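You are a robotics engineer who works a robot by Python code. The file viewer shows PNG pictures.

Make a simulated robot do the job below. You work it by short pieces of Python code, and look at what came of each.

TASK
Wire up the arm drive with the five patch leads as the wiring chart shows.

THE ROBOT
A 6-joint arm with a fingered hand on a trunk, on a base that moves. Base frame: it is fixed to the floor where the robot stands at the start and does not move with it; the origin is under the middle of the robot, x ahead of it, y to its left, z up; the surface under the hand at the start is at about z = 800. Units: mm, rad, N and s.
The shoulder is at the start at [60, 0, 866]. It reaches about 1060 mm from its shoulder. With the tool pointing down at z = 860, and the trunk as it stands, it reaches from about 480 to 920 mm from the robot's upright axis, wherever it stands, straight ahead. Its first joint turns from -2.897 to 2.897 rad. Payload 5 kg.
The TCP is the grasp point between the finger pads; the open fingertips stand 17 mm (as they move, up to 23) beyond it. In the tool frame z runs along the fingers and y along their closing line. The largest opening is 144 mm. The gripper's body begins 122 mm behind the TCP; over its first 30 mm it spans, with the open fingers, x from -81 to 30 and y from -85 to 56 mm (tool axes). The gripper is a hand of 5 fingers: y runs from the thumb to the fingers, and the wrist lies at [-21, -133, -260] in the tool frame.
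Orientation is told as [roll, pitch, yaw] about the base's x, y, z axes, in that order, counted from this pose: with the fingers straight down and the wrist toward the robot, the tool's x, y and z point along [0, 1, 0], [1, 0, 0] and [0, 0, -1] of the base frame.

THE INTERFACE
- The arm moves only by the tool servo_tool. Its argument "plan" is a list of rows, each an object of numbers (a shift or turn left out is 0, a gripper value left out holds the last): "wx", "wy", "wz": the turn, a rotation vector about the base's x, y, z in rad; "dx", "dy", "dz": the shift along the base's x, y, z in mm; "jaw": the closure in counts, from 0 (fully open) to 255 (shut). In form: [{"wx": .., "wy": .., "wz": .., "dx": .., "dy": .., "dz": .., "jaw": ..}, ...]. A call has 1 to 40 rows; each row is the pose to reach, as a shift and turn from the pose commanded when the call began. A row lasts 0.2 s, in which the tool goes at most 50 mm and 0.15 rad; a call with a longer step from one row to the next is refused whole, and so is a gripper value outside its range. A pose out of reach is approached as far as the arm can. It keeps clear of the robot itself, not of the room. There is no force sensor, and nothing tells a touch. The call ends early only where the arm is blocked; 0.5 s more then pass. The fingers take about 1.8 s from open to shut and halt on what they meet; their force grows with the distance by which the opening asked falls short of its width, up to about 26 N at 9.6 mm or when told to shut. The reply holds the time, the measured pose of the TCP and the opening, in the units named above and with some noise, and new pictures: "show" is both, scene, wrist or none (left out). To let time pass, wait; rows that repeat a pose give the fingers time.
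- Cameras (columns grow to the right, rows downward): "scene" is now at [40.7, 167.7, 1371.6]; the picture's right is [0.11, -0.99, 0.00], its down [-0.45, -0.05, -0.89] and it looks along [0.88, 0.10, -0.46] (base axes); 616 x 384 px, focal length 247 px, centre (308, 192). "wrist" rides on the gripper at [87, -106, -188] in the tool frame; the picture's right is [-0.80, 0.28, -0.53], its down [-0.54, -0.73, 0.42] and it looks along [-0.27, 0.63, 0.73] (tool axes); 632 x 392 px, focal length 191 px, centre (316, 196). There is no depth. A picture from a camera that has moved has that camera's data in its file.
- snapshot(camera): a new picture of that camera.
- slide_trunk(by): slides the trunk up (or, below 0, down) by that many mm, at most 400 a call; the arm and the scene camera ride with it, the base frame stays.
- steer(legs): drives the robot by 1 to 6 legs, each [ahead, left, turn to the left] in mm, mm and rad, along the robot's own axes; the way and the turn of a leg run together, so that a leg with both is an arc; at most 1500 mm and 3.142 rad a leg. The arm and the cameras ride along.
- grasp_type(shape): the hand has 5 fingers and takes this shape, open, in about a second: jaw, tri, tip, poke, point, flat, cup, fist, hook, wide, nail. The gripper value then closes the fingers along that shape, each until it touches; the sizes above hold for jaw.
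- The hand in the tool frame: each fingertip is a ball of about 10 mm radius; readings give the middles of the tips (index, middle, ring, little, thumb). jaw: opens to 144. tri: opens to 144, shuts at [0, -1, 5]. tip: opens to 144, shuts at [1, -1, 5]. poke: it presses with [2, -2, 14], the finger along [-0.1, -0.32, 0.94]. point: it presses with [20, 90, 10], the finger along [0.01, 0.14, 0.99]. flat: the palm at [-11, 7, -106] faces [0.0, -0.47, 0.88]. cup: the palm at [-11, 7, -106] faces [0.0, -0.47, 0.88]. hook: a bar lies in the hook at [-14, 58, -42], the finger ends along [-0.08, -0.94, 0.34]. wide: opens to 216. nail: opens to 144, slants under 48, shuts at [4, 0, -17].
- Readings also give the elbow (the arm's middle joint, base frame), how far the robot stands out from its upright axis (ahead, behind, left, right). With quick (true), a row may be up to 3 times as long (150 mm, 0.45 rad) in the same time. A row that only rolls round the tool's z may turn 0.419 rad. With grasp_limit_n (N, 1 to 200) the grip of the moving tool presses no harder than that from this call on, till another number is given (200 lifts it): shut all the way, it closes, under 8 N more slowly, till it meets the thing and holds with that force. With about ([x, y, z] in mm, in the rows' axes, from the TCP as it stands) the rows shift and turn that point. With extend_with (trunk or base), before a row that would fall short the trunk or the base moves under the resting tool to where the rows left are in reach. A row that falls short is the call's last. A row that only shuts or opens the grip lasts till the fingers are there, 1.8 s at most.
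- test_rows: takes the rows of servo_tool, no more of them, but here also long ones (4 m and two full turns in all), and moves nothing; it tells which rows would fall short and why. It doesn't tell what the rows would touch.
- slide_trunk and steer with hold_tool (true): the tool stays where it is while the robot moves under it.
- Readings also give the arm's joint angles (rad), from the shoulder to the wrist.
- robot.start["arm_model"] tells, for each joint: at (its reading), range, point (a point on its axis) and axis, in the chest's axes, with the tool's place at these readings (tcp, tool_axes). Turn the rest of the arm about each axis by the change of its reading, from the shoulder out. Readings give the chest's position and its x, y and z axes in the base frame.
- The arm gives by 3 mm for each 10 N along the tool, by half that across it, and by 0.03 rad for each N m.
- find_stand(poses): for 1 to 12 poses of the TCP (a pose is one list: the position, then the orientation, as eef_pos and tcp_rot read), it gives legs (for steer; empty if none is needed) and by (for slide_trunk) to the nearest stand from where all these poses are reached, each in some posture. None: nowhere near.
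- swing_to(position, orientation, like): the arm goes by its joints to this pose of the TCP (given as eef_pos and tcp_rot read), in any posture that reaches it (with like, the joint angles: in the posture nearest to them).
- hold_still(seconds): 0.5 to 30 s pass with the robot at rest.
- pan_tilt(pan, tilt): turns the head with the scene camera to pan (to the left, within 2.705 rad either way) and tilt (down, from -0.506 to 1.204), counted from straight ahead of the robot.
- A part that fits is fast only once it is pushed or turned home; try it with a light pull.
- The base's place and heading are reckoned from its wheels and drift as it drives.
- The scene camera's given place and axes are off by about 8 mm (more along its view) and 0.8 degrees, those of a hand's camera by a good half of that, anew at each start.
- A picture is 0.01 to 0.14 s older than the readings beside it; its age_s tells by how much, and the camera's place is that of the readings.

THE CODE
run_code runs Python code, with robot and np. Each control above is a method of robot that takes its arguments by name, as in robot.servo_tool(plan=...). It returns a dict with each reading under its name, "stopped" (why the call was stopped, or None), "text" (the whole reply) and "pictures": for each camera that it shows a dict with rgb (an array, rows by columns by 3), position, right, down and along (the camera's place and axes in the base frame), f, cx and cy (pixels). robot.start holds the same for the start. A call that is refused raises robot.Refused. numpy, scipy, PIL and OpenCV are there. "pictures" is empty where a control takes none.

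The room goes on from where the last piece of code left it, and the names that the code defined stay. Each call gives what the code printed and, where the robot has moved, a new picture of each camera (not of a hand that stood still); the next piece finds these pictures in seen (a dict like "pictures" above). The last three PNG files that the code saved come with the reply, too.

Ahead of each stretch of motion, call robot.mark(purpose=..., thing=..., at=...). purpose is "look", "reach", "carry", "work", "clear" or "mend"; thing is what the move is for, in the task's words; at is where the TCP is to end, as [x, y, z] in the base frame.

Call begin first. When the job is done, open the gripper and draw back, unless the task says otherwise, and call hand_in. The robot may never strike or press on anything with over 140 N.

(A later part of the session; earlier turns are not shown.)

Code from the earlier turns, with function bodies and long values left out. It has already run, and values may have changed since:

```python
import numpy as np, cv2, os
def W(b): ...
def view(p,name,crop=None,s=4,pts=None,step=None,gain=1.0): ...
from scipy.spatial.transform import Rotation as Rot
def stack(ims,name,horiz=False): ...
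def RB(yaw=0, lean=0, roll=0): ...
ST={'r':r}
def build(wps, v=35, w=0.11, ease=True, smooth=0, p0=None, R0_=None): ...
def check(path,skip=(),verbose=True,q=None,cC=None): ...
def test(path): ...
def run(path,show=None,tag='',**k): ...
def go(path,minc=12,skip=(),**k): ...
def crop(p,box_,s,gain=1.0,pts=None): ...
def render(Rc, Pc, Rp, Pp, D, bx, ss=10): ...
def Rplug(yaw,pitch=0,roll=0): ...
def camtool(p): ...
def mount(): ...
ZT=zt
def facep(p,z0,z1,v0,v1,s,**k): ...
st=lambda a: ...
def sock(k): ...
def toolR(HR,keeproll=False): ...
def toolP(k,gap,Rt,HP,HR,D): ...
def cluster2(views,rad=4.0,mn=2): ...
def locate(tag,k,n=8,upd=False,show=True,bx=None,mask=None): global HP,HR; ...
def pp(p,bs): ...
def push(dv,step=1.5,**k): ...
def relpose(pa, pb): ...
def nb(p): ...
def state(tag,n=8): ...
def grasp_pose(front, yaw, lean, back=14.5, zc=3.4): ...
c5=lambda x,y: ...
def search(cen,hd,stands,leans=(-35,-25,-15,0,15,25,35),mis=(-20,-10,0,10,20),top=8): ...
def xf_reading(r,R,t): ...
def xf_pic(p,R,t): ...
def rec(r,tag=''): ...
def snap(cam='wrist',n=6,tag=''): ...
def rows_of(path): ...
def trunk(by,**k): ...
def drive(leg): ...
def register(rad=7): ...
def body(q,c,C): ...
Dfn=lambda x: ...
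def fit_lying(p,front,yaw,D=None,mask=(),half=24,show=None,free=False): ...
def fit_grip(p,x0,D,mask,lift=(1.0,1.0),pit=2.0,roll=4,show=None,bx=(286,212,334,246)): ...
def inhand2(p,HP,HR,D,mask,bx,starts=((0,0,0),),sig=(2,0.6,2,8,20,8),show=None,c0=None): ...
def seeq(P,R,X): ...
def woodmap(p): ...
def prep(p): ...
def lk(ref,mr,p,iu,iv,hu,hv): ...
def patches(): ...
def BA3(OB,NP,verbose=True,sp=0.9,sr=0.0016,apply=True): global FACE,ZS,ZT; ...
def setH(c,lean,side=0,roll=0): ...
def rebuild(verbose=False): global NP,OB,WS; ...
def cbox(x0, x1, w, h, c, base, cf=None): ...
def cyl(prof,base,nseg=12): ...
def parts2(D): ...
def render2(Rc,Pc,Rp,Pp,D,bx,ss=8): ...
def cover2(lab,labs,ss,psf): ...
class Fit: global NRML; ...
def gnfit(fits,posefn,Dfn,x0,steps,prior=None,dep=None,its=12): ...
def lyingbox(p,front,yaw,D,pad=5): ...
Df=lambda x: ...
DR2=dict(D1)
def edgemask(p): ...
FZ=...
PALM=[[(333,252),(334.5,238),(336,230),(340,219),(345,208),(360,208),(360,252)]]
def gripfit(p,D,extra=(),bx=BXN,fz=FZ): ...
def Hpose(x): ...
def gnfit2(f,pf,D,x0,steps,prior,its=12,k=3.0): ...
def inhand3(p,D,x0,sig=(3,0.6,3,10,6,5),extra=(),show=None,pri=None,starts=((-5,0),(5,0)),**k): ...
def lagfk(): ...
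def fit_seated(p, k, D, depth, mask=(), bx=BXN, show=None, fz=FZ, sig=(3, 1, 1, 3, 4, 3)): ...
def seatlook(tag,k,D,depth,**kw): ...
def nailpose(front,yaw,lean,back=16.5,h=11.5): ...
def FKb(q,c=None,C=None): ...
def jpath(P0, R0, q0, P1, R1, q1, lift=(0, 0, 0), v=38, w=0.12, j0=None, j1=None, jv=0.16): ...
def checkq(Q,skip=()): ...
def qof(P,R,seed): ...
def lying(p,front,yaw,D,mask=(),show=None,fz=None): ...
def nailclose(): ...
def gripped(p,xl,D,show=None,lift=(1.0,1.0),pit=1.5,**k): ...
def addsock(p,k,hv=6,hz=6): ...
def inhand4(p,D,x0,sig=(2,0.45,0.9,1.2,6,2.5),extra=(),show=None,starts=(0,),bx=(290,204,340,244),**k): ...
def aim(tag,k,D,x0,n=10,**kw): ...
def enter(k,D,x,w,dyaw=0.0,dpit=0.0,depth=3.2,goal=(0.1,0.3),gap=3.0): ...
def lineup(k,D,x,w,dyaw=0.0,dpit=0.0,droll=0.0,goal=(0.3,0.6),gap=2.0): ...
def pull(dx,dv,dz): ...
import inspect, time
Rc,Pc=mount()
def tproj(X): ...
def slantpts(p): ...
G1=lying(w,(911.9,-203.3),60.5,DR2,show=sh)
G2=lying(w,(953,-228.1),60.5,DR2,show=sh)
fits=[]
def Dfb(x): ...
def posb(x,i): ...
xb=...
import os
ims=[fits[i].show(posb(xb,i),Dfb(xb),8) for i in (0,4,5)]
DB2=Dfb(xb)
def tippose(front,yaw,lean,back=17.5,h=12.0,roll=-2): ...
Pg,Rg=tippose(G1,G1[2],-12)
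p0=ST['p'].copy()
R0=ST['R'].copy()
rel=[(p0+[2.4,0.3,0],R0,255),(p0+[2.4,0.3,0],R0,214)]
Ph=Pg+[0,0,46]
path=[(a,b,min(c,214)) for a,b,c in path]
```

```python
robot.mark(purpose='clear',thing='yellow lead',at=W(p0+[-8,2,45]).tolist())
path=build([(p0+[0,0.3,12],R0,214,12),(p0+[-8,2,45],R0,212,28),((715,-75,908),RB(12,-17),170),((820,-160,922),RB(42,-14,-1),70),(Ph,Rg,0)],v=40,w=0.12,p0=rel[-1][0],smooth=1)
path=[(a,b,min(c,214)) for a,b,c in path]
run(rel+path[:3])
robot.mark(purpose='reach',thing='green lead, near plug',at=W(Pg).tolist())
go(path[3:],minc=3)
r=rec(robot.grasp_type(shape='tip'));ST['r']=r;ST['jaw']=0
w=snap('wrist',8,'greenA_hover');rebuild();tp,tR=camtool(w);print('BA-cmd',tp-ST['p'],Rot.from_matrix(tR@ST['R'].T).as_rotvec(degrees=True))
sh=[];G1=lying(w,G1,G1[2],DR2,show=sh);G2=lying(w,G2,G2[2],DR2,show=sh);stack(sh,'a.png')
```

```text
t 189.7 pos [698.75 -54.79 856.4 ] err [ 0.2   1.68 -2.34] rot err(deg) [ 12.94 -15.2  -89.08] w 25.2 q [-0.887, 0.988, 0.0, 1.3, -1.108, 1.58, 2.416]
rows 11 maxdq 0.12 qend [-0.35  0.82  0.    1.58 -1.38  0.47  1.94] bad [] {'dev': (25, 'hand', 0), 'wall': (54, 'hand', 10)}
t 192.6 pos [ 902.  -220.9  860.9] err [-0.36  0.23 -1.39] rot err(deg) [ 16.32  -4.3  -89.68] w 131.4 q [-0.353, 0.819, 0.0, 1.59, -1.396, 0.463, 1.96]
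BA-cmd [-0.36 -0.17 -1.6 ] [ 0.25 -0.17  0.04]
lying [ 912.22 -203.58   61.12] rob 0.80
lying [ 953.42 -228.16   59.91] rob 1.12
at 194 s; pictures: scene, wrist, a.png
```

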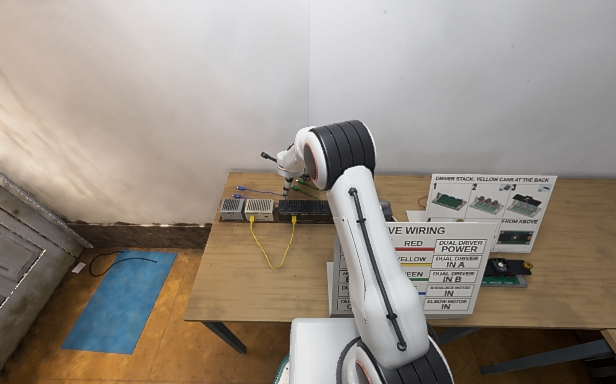

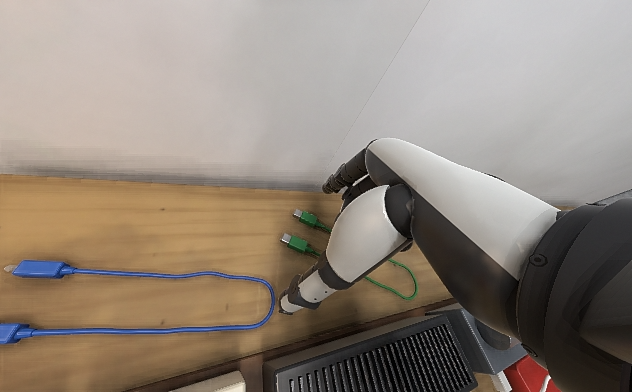

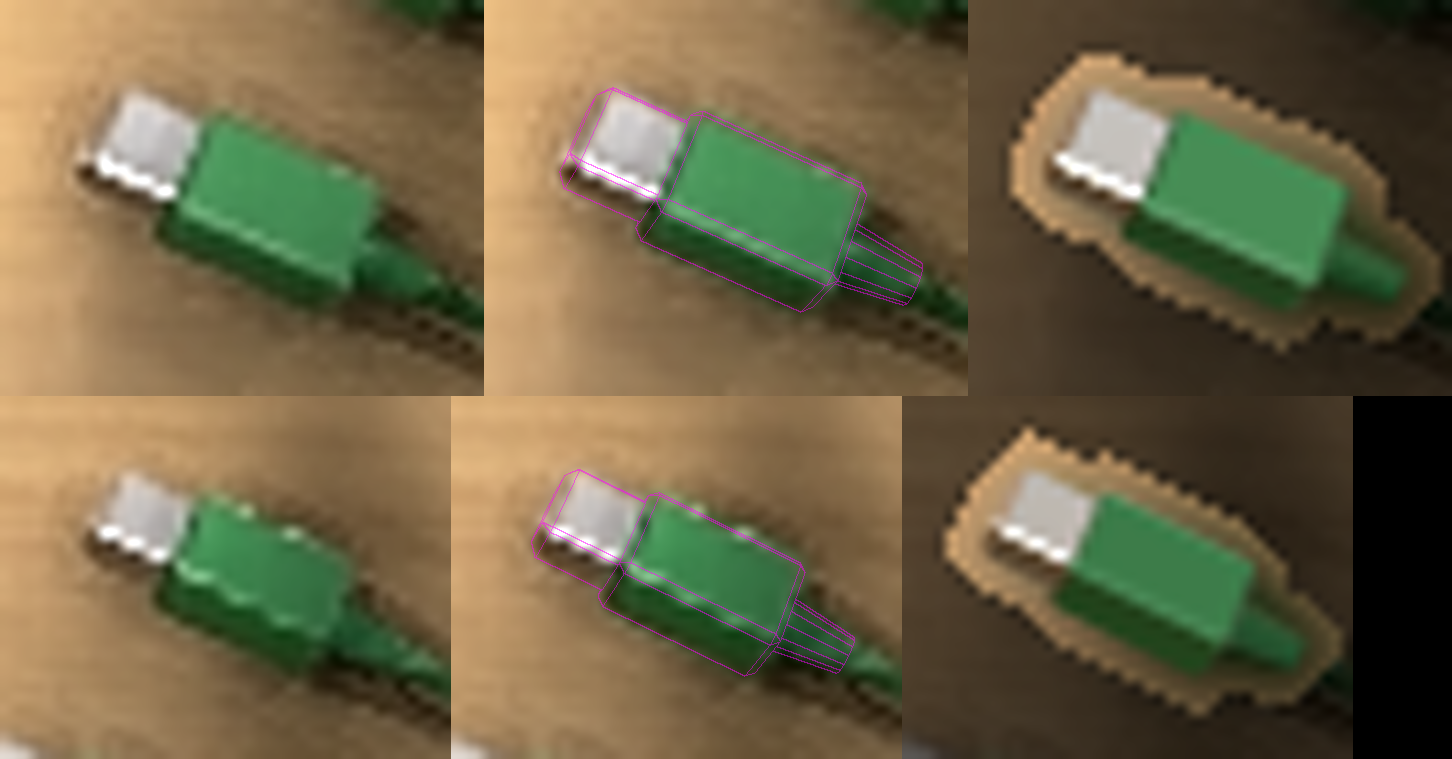

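```python
Pg,Rg=tippose(G1,60.8,-12);Pc_=Pg+[0.3,0.2,-1.4]
path=[(Pc_+[0,0,z],Rg,j) for z,j in zip((45,42,38,33,28,23,18,13,7,2.5,0),(30,60,90,120,150,180,203,205,205,205,205))]
go(path,minc=3)
w=snap('wrist',8,'greenA_down');rebuild();tp,tR=camtool(w);ft=np.array(ST['r']['fingertips']);print('BA-cmd',tp-ST['p'],Rot.from_matrix(tR@ST['R'].T).as_rotvec(degrees=True),ft[[0,4]])
hd=Rplug(G1[2]);print('index',hd.T@(tp+tR@ft[0]-np.r_[G1[:2],ZT]),'thumb',hd.T@(tp+tR@ft[4]-np.r_[G1[:2],ZT]))
view(w,'a.png',(270,190,360,270),14,gain=1.3,pts=pp(w,[np.r_[G1[:2],ZT+12.9]]))
```

```text
rows 11 maxdq 0.02 qend [-0.35  0.92  0.    1.55 -1.54  0.45  2.12] bad [] {'wall': (54, 'hand', 0), 'dev': (47, 'hand', 10)}
t 198.5 pos [ 902.42 -221.75  817.2 ] err [-0.42 -0.77  2.32] rot err(deg) [ 16.36  -4.24 -89.65] w 27.1 q [-0.349, 0.911, 0.0, 1.557, -1.534, 0.438, 2.112]
BA-cmd [ 1.03 -0.51  2.2 ] [0.32 0.01 0.13] [[  0.3  23.    6. ]
 [ -0.3 -20.9   3.4]]
index [-18.23 -24.53  12.24] thumb [-19.21  19.43  13.24]
at 198 s; pictures: scene, wrist, a.png
```

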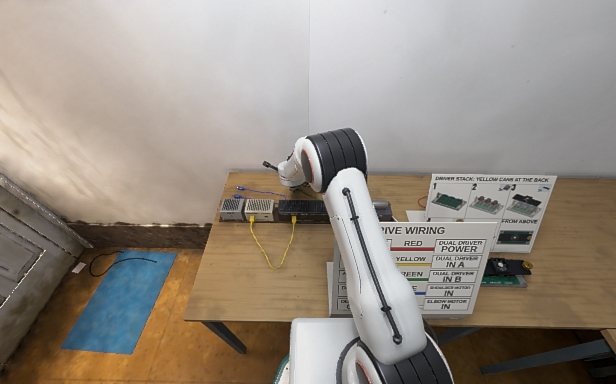

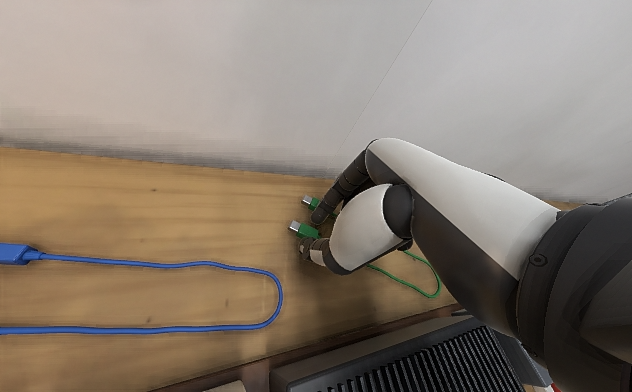

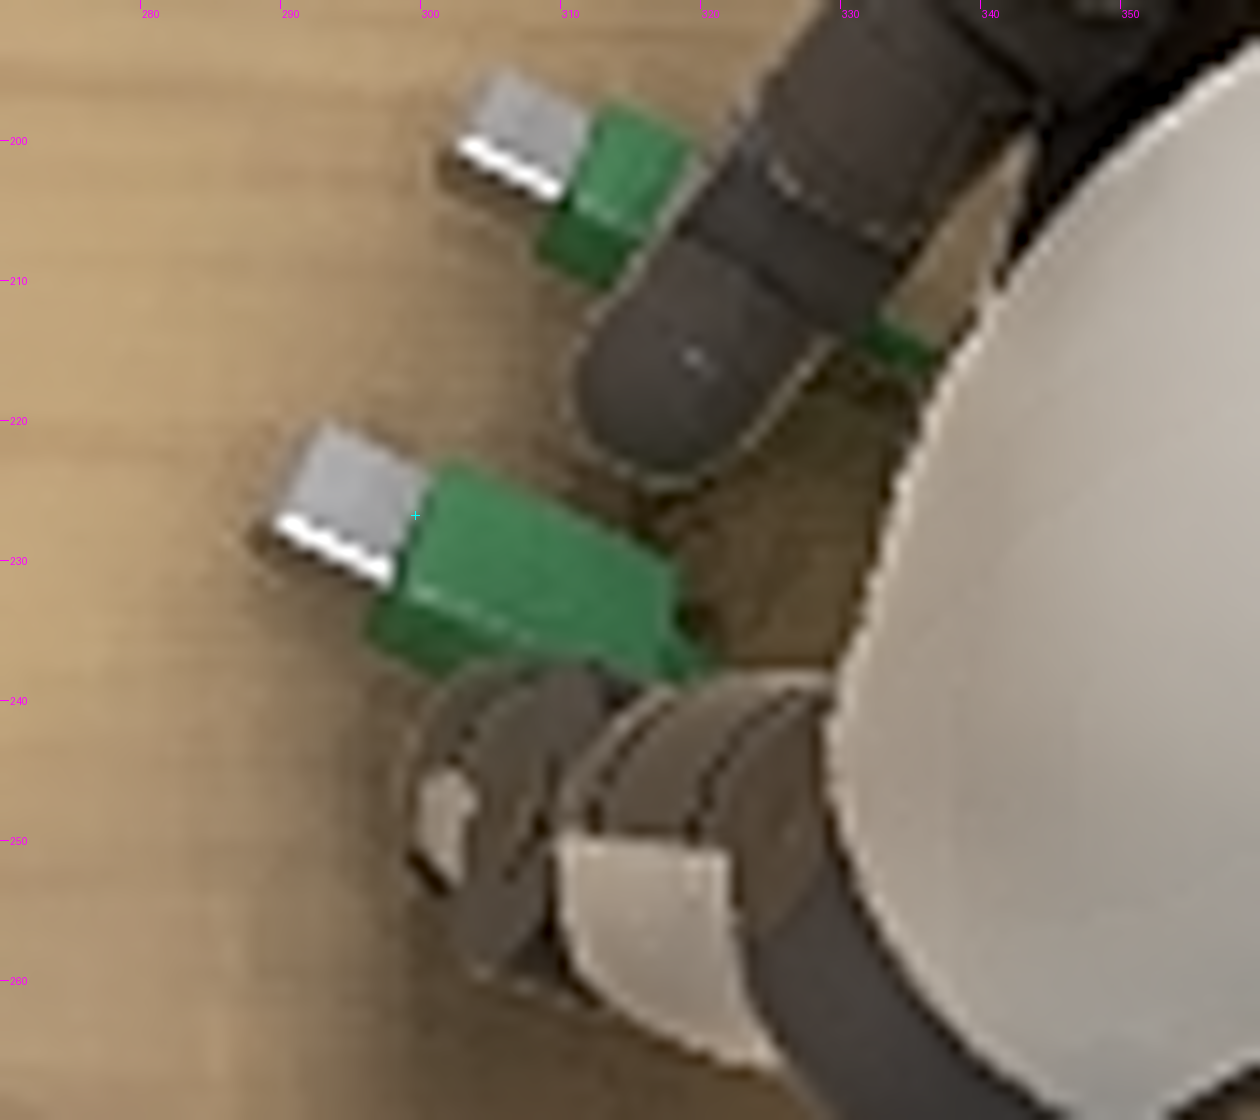

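```python
p=ST['p']+hd@[1.2,1.6,0.3]
run([(p,ST['R'],255)],grasp_limit_n=6);print(ST['r']['fingertips'][0],ST['r']['fingertips'][4]);run([(p,ST['R'],255)]*2,grasp_limit_n=200)
w=snap('wrist',10,'greenA_grip');rebuild();tp,tR=camtool(w);ft=np.array(ST['r']['fingertips']);print('BA-cmd',tp-ST['p'],Rot.from_matrix(tR@ST['R'].T).as_rotvec(degrees=True),ft[[0,4]])
print('index',hd.T@(tp+tR@ft[0]-np.r_[G1[:2],ZT]),'thumb',hd.T@(tp+tR@ft[4]-np.r_[G1[:2],ZT]))
view(w,'a.png',(280,205,345,255),20,gain=1.3,pts=pp(w,[np.r_[G1[:2],ZT+12.9]]))
```

```text
t 199.2 pos [ 899.81 -219.    817.5 ] err [-2.22  0.17  2.32] rot err(deg) [ 16.28  -4.18 -89.49] w 13.1 q [-0.353, 0.908, 0.0, 1.562, -1.531, 0.44, 2.112]
[1.8, 17.2, 5.6] [-0.1, -16.2, 3.7]
t 200.1 pos [ 900.23 -218.57  817.4 ] err [-1.79  0.59  2.22] rot err(deg) [ 16.28  -4.18 -89.49] w 14.0 q [-0.354, 0.908, 0.0, 1.562, -1.532, 0.44, 2.114]
BA-cmd [-0.92  0.79  1.83] [0.35 0.04 0.19] [[  3.   14.6   5. ]
 [ -0.1 -15.9   2.7]]
index [-14.36 -12.14  13.44] thumb [-17.8   18.4   14.08]
at 200 s; pictures: scene, wrist, a.png
```

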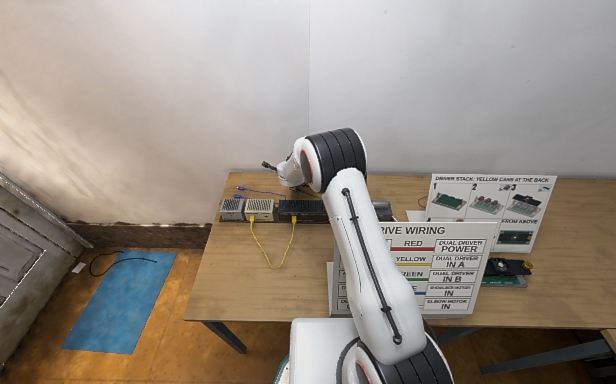

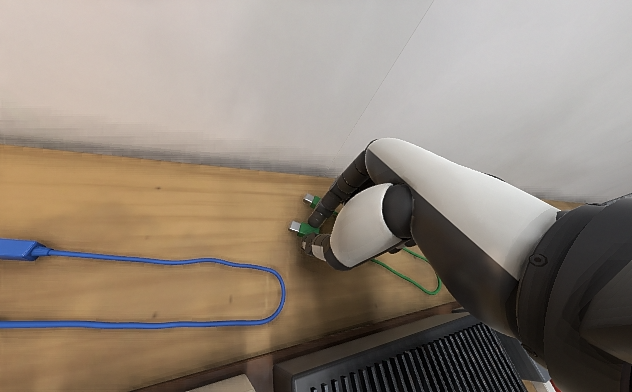

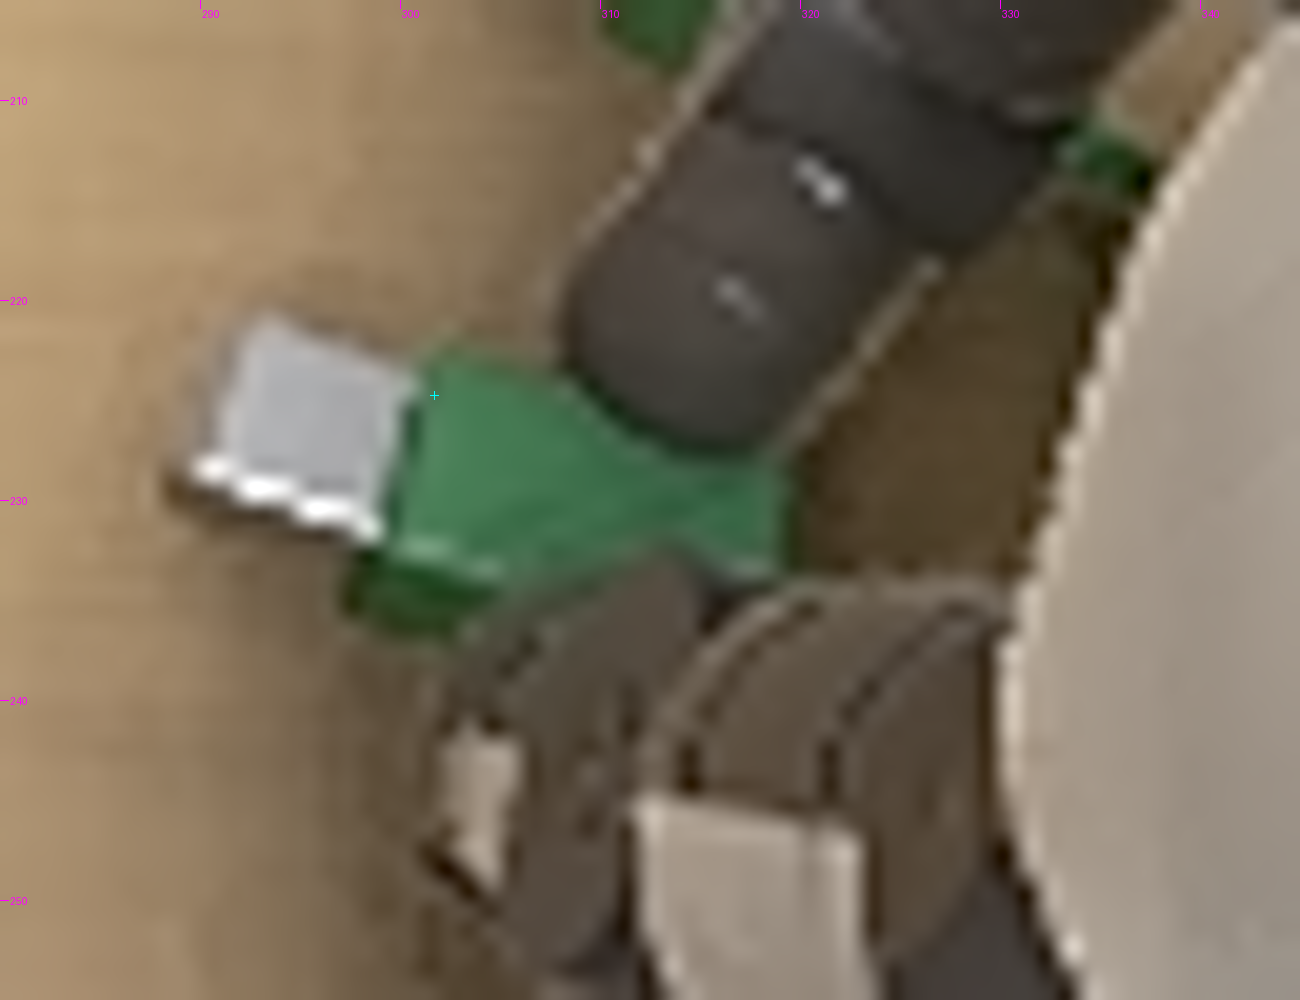

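```python
FZT=[[(306.5,214),(307,223),(310,227),(315,229.5),(320,228.5),(329,218),(329,205),(312,205)],[(299,250),(300,238),(304,233.5),(313,230.5),(318,232),(331,232),(331,250)]]
PALMT=[[(328,250),(329,234),(332,224),(337,212),(350,212),(350,250)]]
BXT=(283,212,332,244)
FZN,PALMN=FZ,PALM;PALM=PALMT
sh=[];xg=gripped(w,G1+[-2,1.5,6],DR2,show=sh,lift=(0.0,0.5),bx=BXT,fz=FZT);stack(sh,'a.png')
```

```text
moved [ 0.01  0.73 -0.14  1.19  1.18 -0.96] lift -0.1 in hand [  3.9    0.78  12.07 -13.25  -7.35   0.69] rob 1.12 [3.0, 14.6, 5.0] [-0.1, -15.9, 2.7]
at 200 s; pictures: a.png
```

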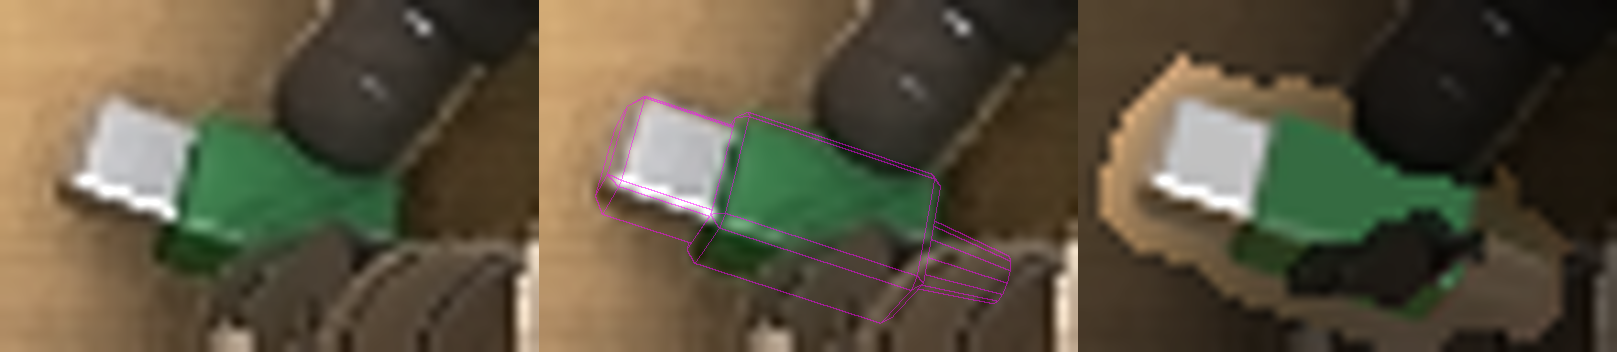

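```python
robot.mark(purpose='carry',thing='green lead, first plug',at=W(sock('cE')+[-38,0,11]).tolist())
p=ST['p'].copy();run([(p+[0,0,z],ST['R'],255) for z in (2,5,10,18)])
w2=snap('wrist',10,'greenA_lift');ft=np.array(ST['r']['fingertips']);print(ft[[0,4]])
stack([crop(a,(280,205,345,255),14,1.3) for a in (w,w2)],'a.png',horiz=True)
```

```text
t 201.4 pos [ 901.36 -218.85  832.3 ] err [-0.66  0.31 -0.88] rot err(deg) [ 16.34  -4.38 -89.64] w 16.8 q [-0.354, 0.876, 0.0, 1.578, -1.503, 0.447, 2.077]
[[  2.1  15.9   5. ]
 [  1.4 -16.1   2.7]]
at 201 s; pictures: scene, wrist, a.png
```

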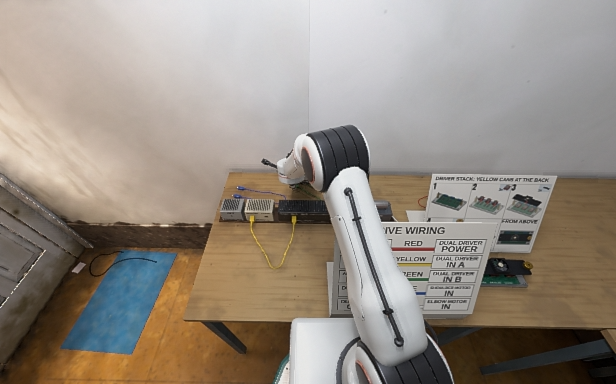

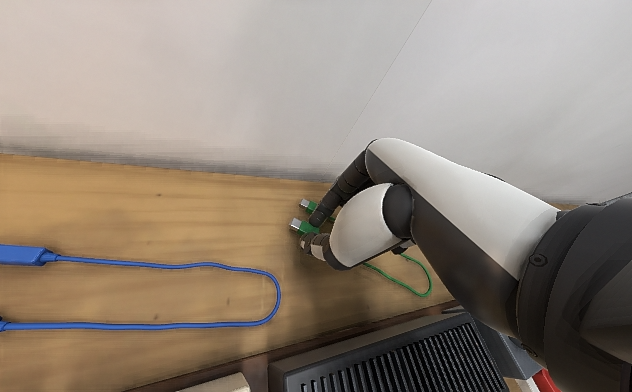

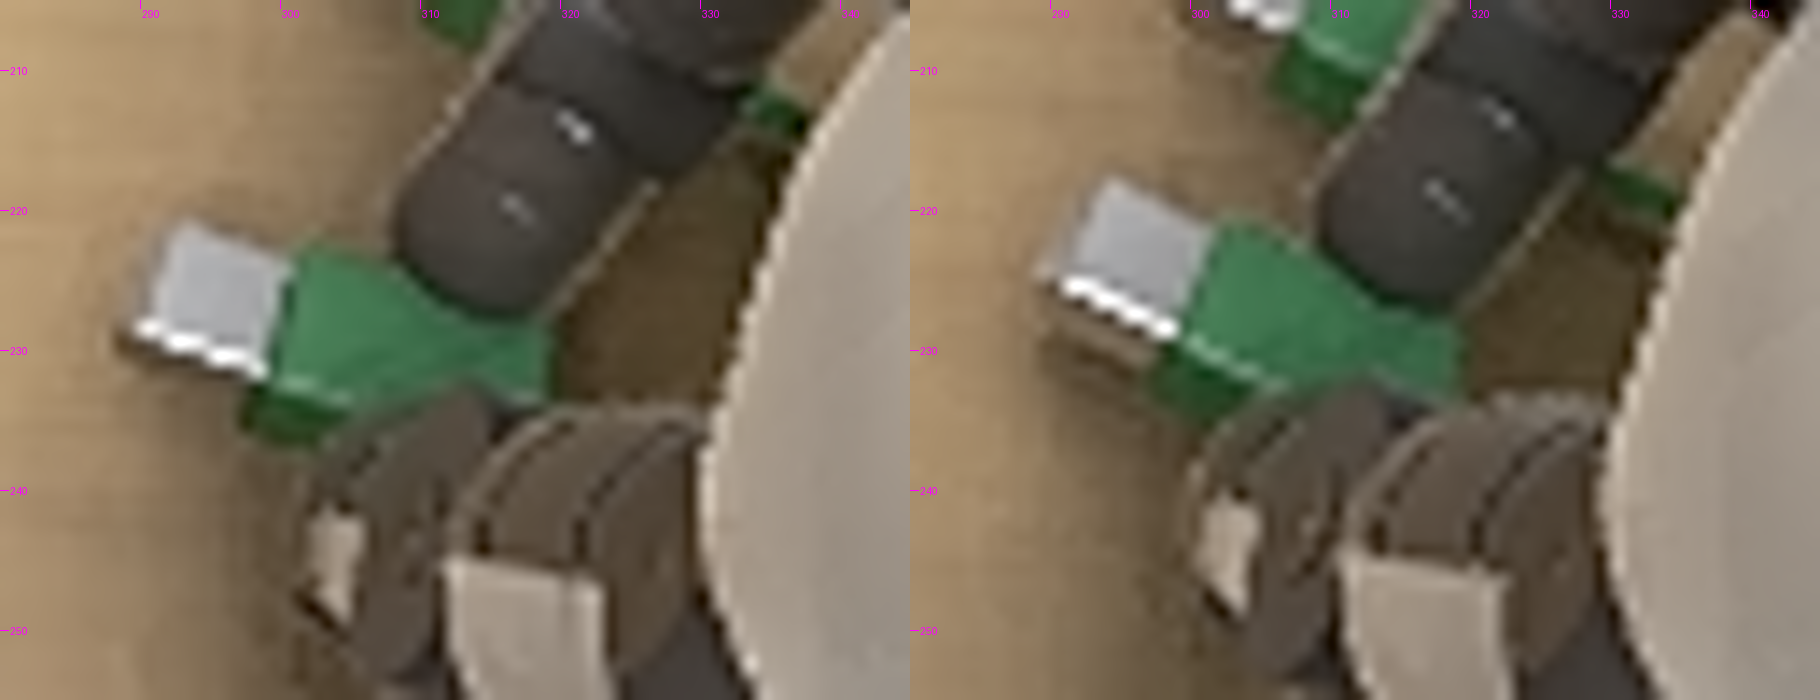

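```python
THT=[[(298.5,250),(299.5,238.5),(303,235),(308,232.5),(313,231.2),(316.5,232.8),(322,232.5),(331,232),(331,250)]]
PALM=PALMT+THT;FZT=FZT[:1]
sh=[];xg=gripped(w,G1+[-2,1.5,6],DR2,show=sh,lift=(0.0,0.5),bx=BXT,fz=FZT)
xh=inhand4(w2,DR2,xg+[0,0,-0.3,0,5,0],sig=(2,0.8,0.9,2.0,6,3),show=sh,starts=(0,),bx=BXT,fz=FZT)
xh2=inhand4(w2,DR2,xg+[0,0,-0.3,0,5,0],sig=(2,2,2,6,8,6),show=sh,starts=(-4,4),bx=BXT,fz=FZT)
stack(sh,'a.png')
```

```text
moved [-0.09  0.71 -0.14  1.58  1.06  0.04] lift -0.1 in hand [  3.84   0.69  12.06 -13.65  -7.25   1.65] rob 0.80 [3.0, 14.6, 5.0] [-0.1, -15.9, 2.7]
Traceback (most recent call last):
  File "code184", line 5, in <module>
    xh=inhand4(w2,DR2,xg+[0,0,-0.3,0,5,0],sig=(2,0.8,0.9,2.0,6,3),show=sh,starts=(0,),bx=BXT,fz=FZT)
  File "code151", line 6, in inhand4
    f=gripfit(p,D,list(extra)+edgemask(p),bx=bx,**k);f.ss=12;Rc,Pc=mount();pf=lambda x:(Rc,Pc,*Hpose(x)[::-1]);x0=np.array(x0,float);out=[]
                              ~~~~~~~~^^^
  File "code129", line 4, in edgemask
    q=corr(p);a=[proj(q,W([uface(v)+du,v,868.5])) for du,v in((0.6,q['Pb'][1]-250),(0.6,q['Pb'][1]-10),(60,q['Pb'][1]-10),(60,q['Pb'][1]-250))]
                                                                   ~^^^^^^
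KeyError: 'Pb'
at 201 s; pictures: none, as the robot has not moved
```

```python
rebuild()
xh=inhand4(w2,DR2,xg+[0,0,-0.3,0,5,0],sig=(2,0.8,0.9,2.0,6,3),show=sh,starts=(0,),bx=BXT,fz=FZT)
xh2=inhand4(w2,DR2,xg+[0,0,-0.3,0,5,0],sig=(2,2,2,6,8,6),show=sh,starts=(-4,4),bx=BXT,fz=FZT)
stack(sh,'a.png')
```

```text
fit [  4.65   0.86  11.66 -11.46   2.49  -5.2 ] rob 1.13
 fit [ 5.19  1.11 11.67 -6.64 -0.52 -7.61] rob 1.07
 fit [ 5.17  0.95 11.59 -6.82 -0.2  -7.4 ] rob 1.07
at 201 s; pictures: a.png
```

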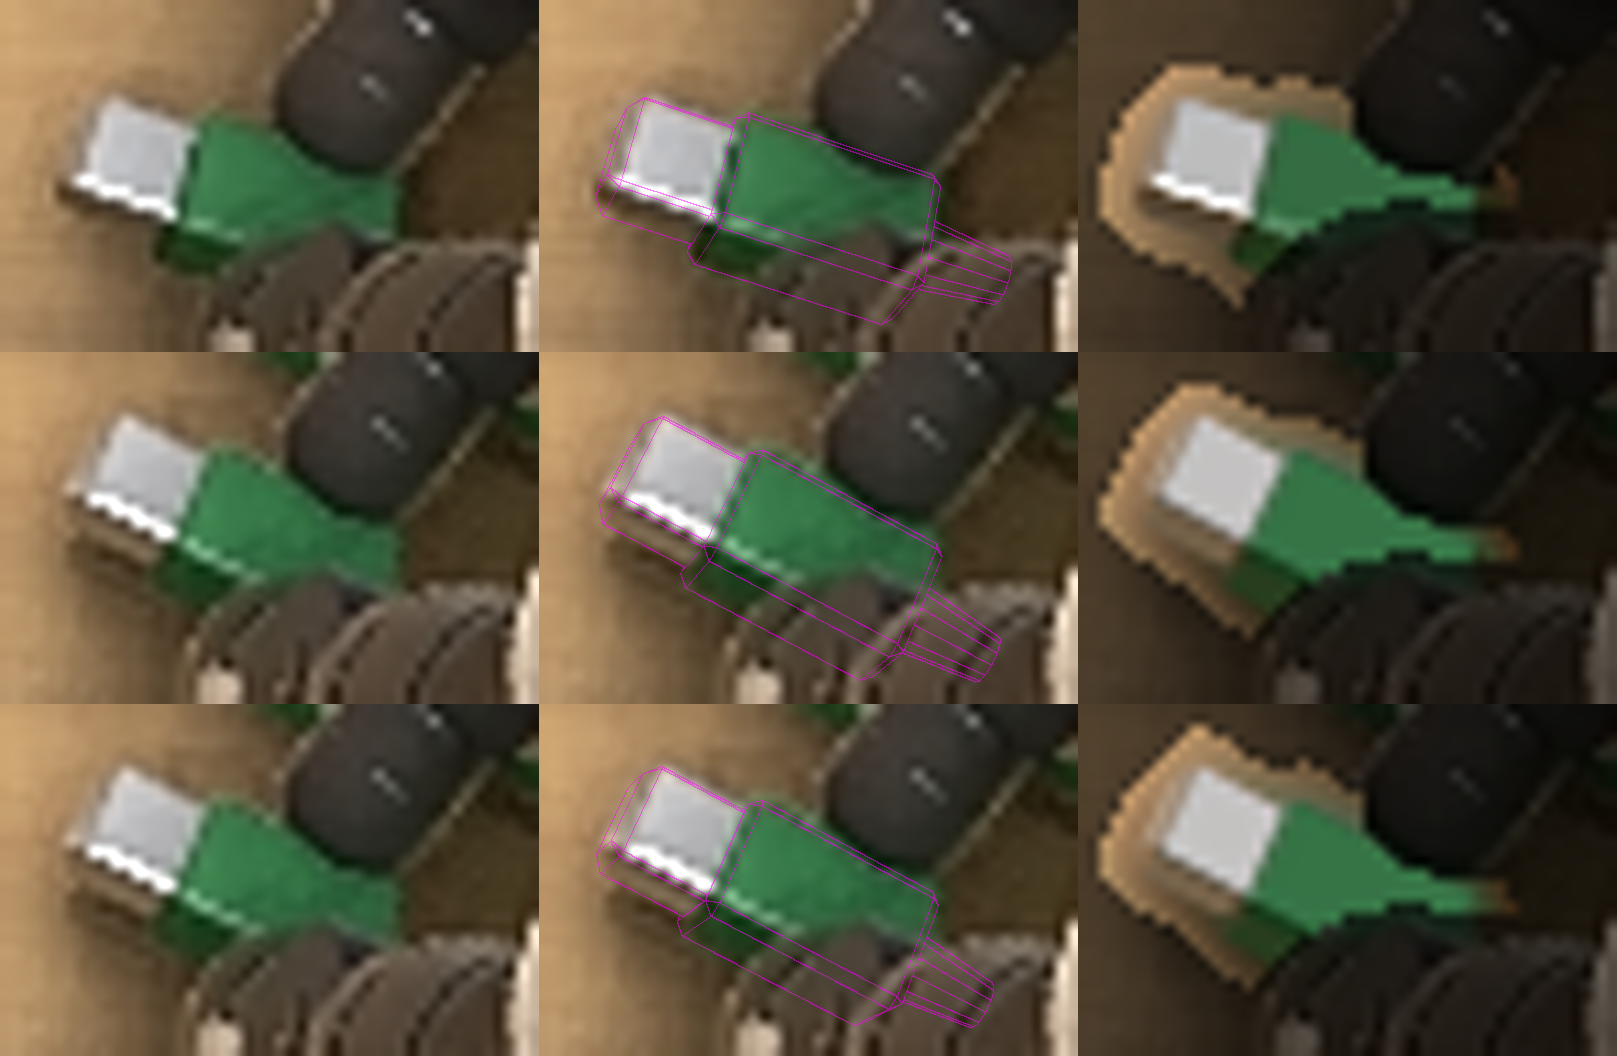

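```python
def multi(p,D,xs,sig,show=None,bx=None,extra=()):
    f=gripfit(p,D,list(extra)+edgemask(p),bx=bx or BXT,fz=FZT);f.ss=12;Rc,Pc=mount();pf=lambda x:(Rc,Pc,*Hpose(x)[::-1]);out=[]
    for x0 in xs:
        x0=np.array(x0,float);x,Cv,c=gnfit2(f,pf,D,x0,[.25,.25,.25,1,1,2],(x0,sig),its=10);out.append((f.rob,x));P_,R_=Hpose(x);print(x,'rob %.3f'%f.rob,'tip',P_+R_[:,0]*D['nl'])
        if show is not None: show.append(f.show(pf(x),D,10))
    return out
sh=[]
o=multi(w2,DR2,[[4.2,0.9,12,l,2.5-0.55*(l+12),r] for l,r in((-16,2),(-13,2),(-10,2),(-13,-3),(-13,7))],(2,1,1,1,6,1.5),sh)
stack(sh,'a.png')
```

```text
[  4.19   1.98  11.86 -15.83   2.28   2.41] rob 0.983 tip [28.57  2.99 18.78]
[  4.37   2.18  11.74 -12.58  -0.19   1.78] rob 0.939 tip [29.13  2.09 17.27]
[ 4.61  2.09 11.85 -9.74 -1.42  2.09] rob 0.931 tip [29.6   1.46 16.14]
[  4.37   1.19  11.98 -12.61   2.73  -4.97] rob 1.146 tip [29.1   2.4  17.51]
[  4.5    1.25  11.62 -12.37   1.77   5.14] rob 0.970 tip [29.27  2.04 17.05]
at 201 s; pictures: a.png
```

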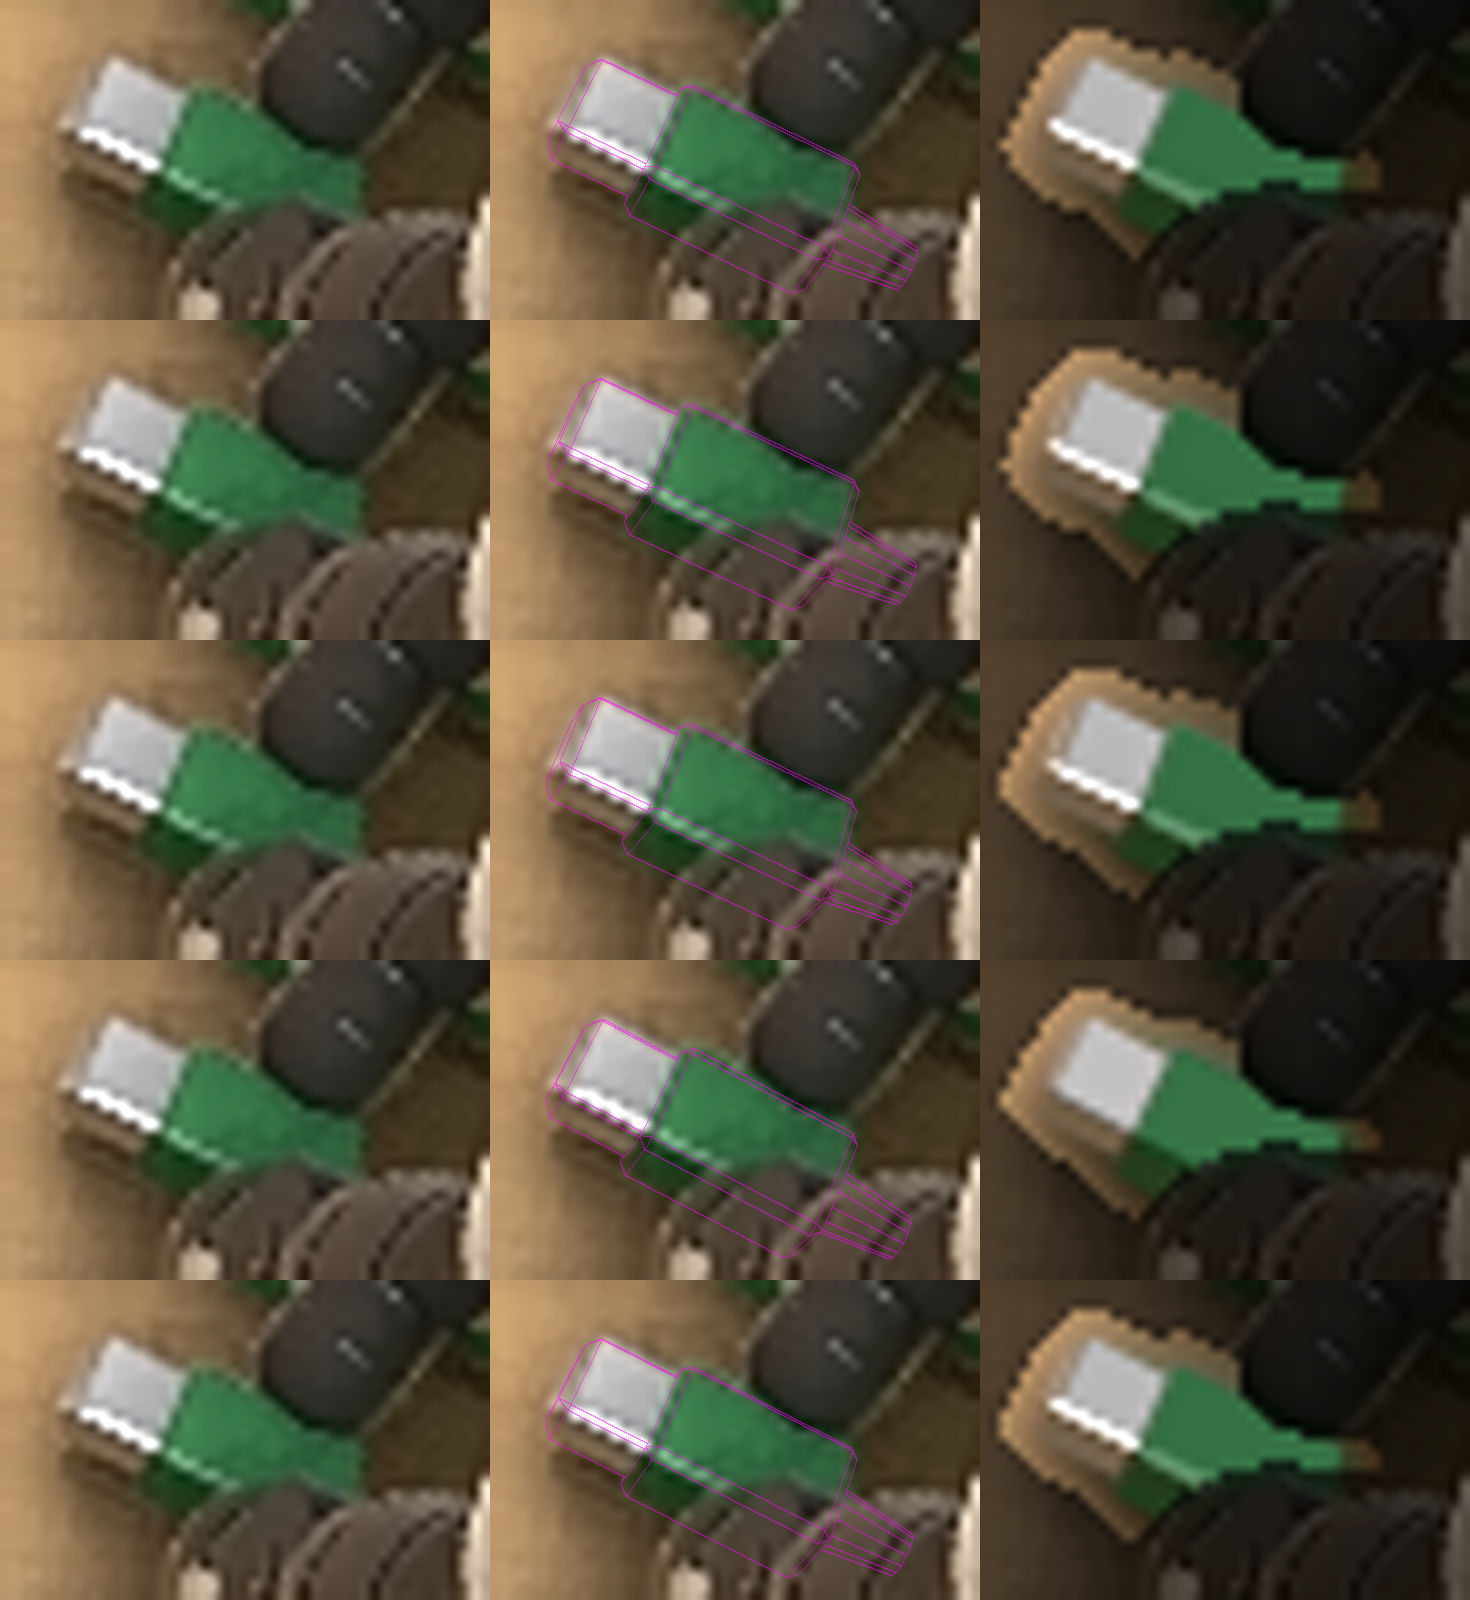

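```python
ray_=(np.array([4.4,2,11.8])-Pc);ray_/=ray_[2];print(ray_)
print('table');o=multi(w,DR2,[np.r_[xg[:3]+ray_*d,xg[3:]] for d in(-2,0,2)],(4,4,4,4,6,3))
print('lifted');o=multi(w2,DR2,[np.r_[np.array([4.45,2.1,11.8])+ray_*d,-11.5,-0.7,2] for d in(-2,0,2)],(4,4,4,4,6,3))
```

```text
[-0.4   0.58  1.  ]
table
[  3.38   1.23  12.77 -15.61  -6.58   1.38] rob 0.804 tip [27.65 -1.67 19.55]
[  3.08   1.72  13.62 -15.81  -6.53   1.45] rob 0.804 tip [27.33 -1.17 20.49]
[  2.86   2.1   14.31 -15.83  -6.54   1.52] rob 0.814 tip [27.11 -0.79 21.19]
lifted
[ 4.63  2.38 12.04 -9.19 -2.1   1.5 ] rob 0.910 tip [29.65  1.45 16.09]
[ 3.93  3.48 14.02 -9.22 -2.    1.38] rob 0.918 tip [28.96  2.6  18.09]
[ 3.67  3.87 14.64 -9.56 -1.87  1.14] rob 0.909 tip [28.68  3.05 18.85]
at 201 s; pictures: none, as the robot has not moved
```

```python
xh=np.array([4.75,1.7,11.1,-10.5,-1.3,1.8]);HP,HR=Hpose(xh);Rt=toolR(HR,True);Pt=toolP('cE',7.5,Rt,HP,HR,DR2)-[0.2,0.8,-1.0];print(Pt,Rt)
path=build([((893,-212,868),RB(55,-12,-2),255),((850,-185,908),RB(40,-12,-2),255),((740,-130,915),RB(12,-11,-2),255),((682,-112,905),Rt,255),((668,Pt[1],872),Rt,255,22),(Pt+[-7,0,3],Rt,255,14),(Pt,Rt,255,6)],v=34,w=0.11,smooth=1)
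for a,b,c in path: print(np.round(a),end=' ')
go(path,minc=8)
w,x,e=aim('greenA_near','cE',DR2,xh,sig=(2,0.7,0.7,1.5,6,1.5),bx=BXT,fz=FZT)
```

```text
[ 679.46 -108.11  852.5 ] [[ 0.98 -0.03  0.18]
 [-0.02 -1.   -0.04]
 [ 0.18  0.03 -0.98]]
[ 897. -216.  848.] [ 887. -209.  869.] [ 872. -199.  888.] [ 853. -187.  901.] [ 831. -176.  908.] [ 808. -164.  911.] [ 784. -152.  912.] [ 760. -140.  913.] [ 735. -129.  913.] [ 710. -121.  910.] [ 688. -114.  902.] [ 675. -110.  887.] [ 671. -109.  870.] [ 673. -108.  858.] [ 677. -108.  854.] [ 679. -108.  853.] rows 16 maxdq 0.13 qend [-0.82  0.91  0.    1.43 -1.03  1.55  2.33] bad [] {'dev': (27, 'hand', 15), 'wall': (60, 'hand', 0)}
t 204.9 pos [ 678.13 -107.83  851.6 ] err [-1.33  0.27 -0.9 ] rot err(deg) [  1.08 -16.3  -89.61] w 13.8 q [-0.82, 0.915, 0.0, 1.428, -1.033, 1.553, 2.328]
BA [ 679.7  -107.41  851.76] BA-cmd [ 0.24  0.7  -0.74] eef-cmd [-1.33  0.27 -0.9 ] rot [-0.32 -0.13  0.11] obs 68 w 13.8 [1.0, 15.9, 5.4] [1.7, -16.3, 3.3]
 fit [  4.9    1.39  11.86 -12.91   3.98   3.82] rob 0.94
held tip-sock [-7.42 -0.03  0.34] yaw -0.2 up 0.1 roll -0.3
refit tip-sock [-7.26 -2.12 -1.36] yaw -5.6 up -2.1 roll 1.6
at 205 s; pictures: scene, wrist, a.png
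```

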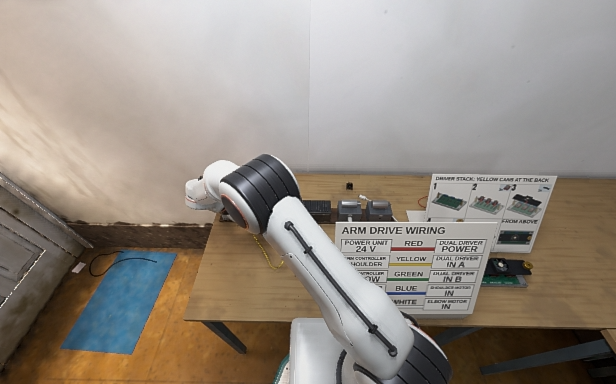

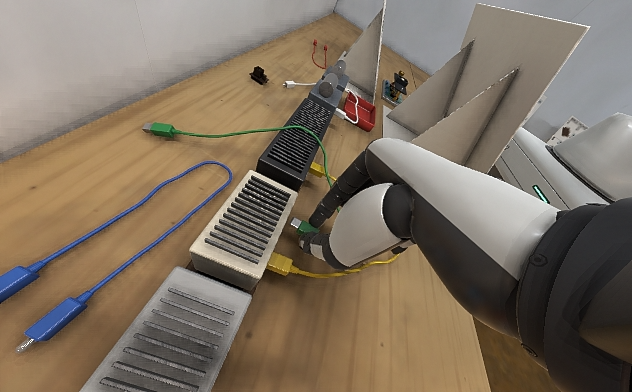

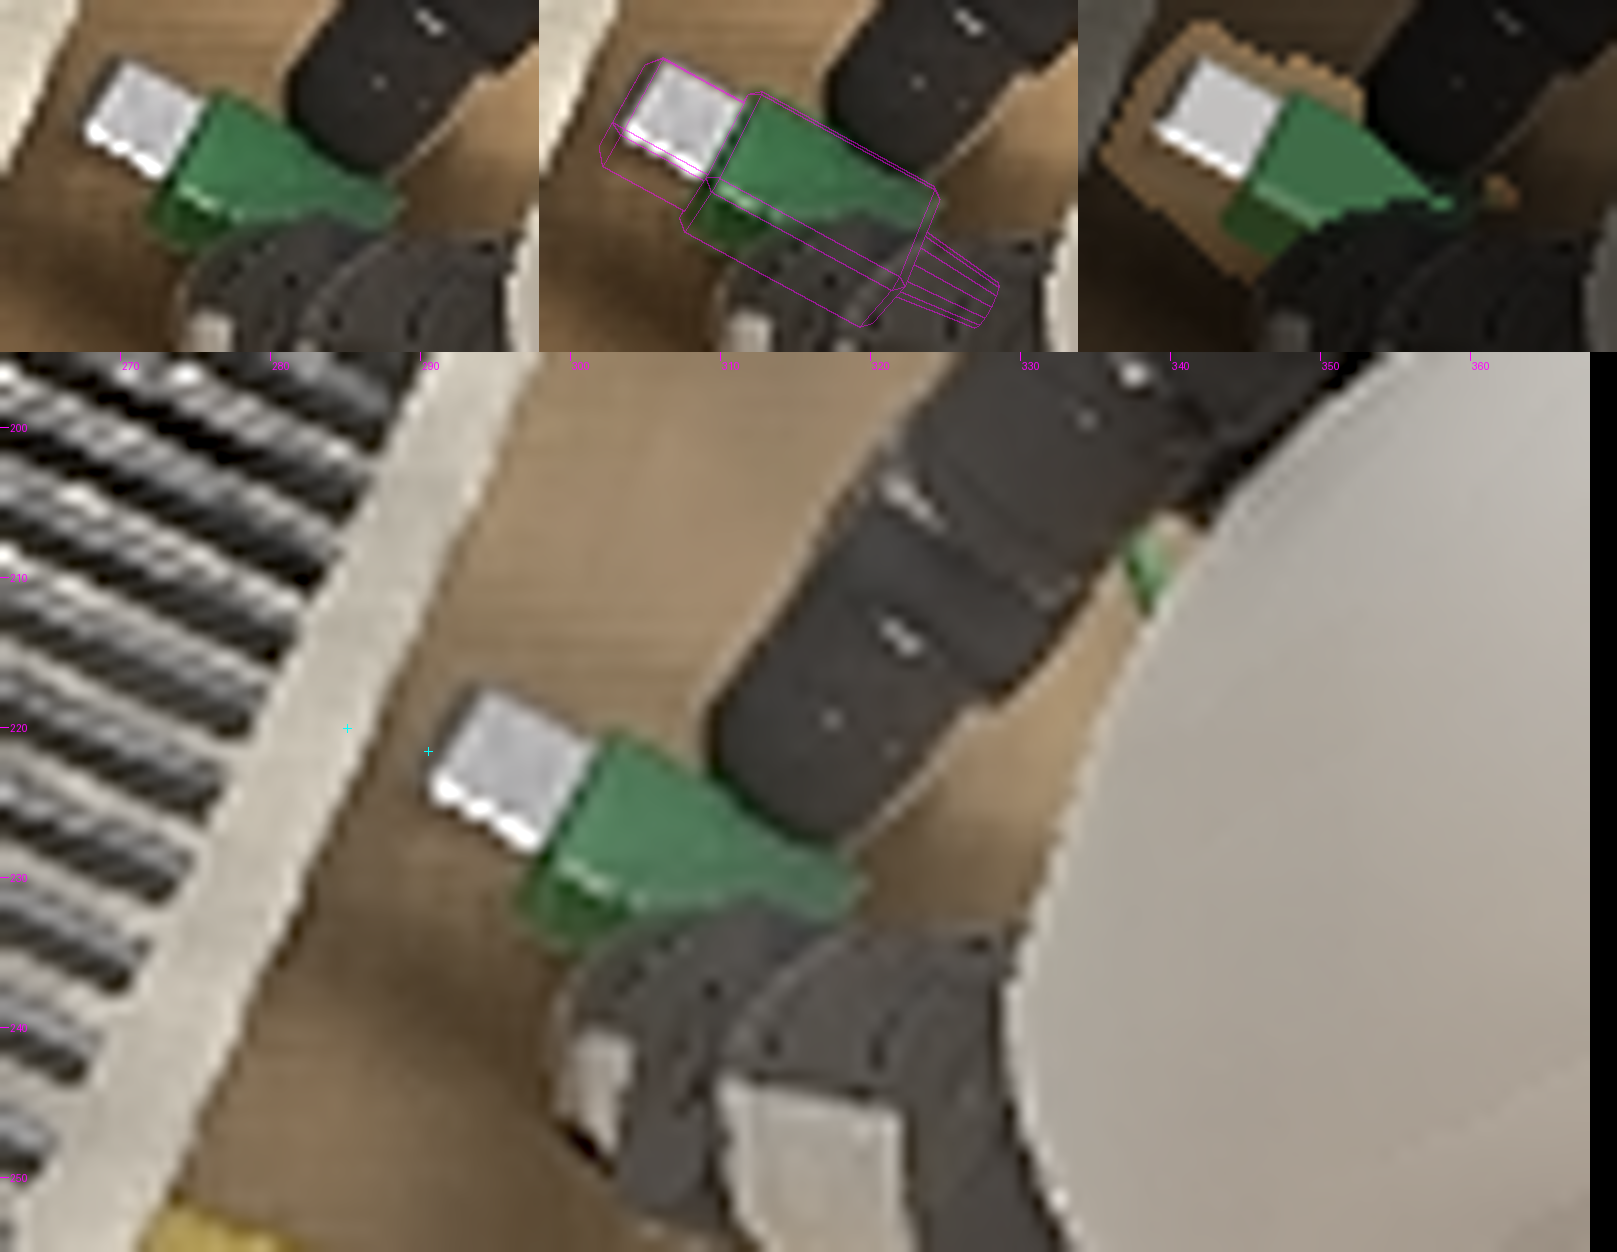

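```python
o=multi(w,DR2,[[4.9,1.3,11.6,l,3.9-0.55*(l+12.9),r] for l,r in((-16,2),(-12,2),(-8,2),(-12,6))],(2,1.5,0.5,5,6,4))
```

```text
[  4.72   1.05  11.55 -15.68   5.91   5.45] rob 0.882 tip [29.01  3.66 18.37]
[  4.7    1.07  11.61 -15.65   5.93   5.43] rob 0.884 tip [29.    3.69 18.41]
[  4.72   1.15  11.71 -15.31   5.69   5.31] rob 0.882 tip [29.07  3.66 18.38]
[  4.8    0.92  11.68 -14.89   6.21   6.24] rob 0.869 tip [29.17  3.66 18.16]
at 205 s; pictures: none, as the robot has not moved
```

```python
robot.mark(purpose='work',thing='green lead into ARM CONTROLLER ELBOW',at=W(sock('cE')+[-19,0,10]).tolist())
xh=np.array([4.95,1.1,11.4,-12.3,4.0,4.0])
lineup('cE',DR2,xh,w,dyaw=2.8,dpit=1.5,droll=-1.5,goal=(0.3,0.9),gap=2.0)
w,x,e=aim('greenA_near2','cE',DR2,xh,sig=(2,0.7,0.4,1.0,6,1.5),bx=BXT,fz=FZT)
```

```text
t 205.8 pos [ 682.65 -105.    853.  ] err [-1.64  2.29 -0.13] rot err(deg) [  4.47 -18.6  -89.26] w 13.8 q [-0.836, 0.916, 0.0, 1.44, -1.08, 1.539, 2.346]
BA [ 683.91 -105.76  852.16] BA-cmd [-0.39  1.54 -0.97] eef-cmd [-1.64  2.29 -0.13] rot [-0.14 -0.28  0.03] obs 68 w 13.8 [1.0, 15.9, 5.4] [1.7, -16.3, 3.3]
 fit [  4.55   1.16  11.71 -12.97   3.44   4.59] rob 0.95
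held tip-sock [-2.62  1.15  0.77] yaw -2.9 up 0.2 roll 0.5
refit tip-sock [-2.93  1.29  0.07] yaw -2.4 up -0.5 roll 1.1
at 206 s; pictures: scene, wrist, a.png
```

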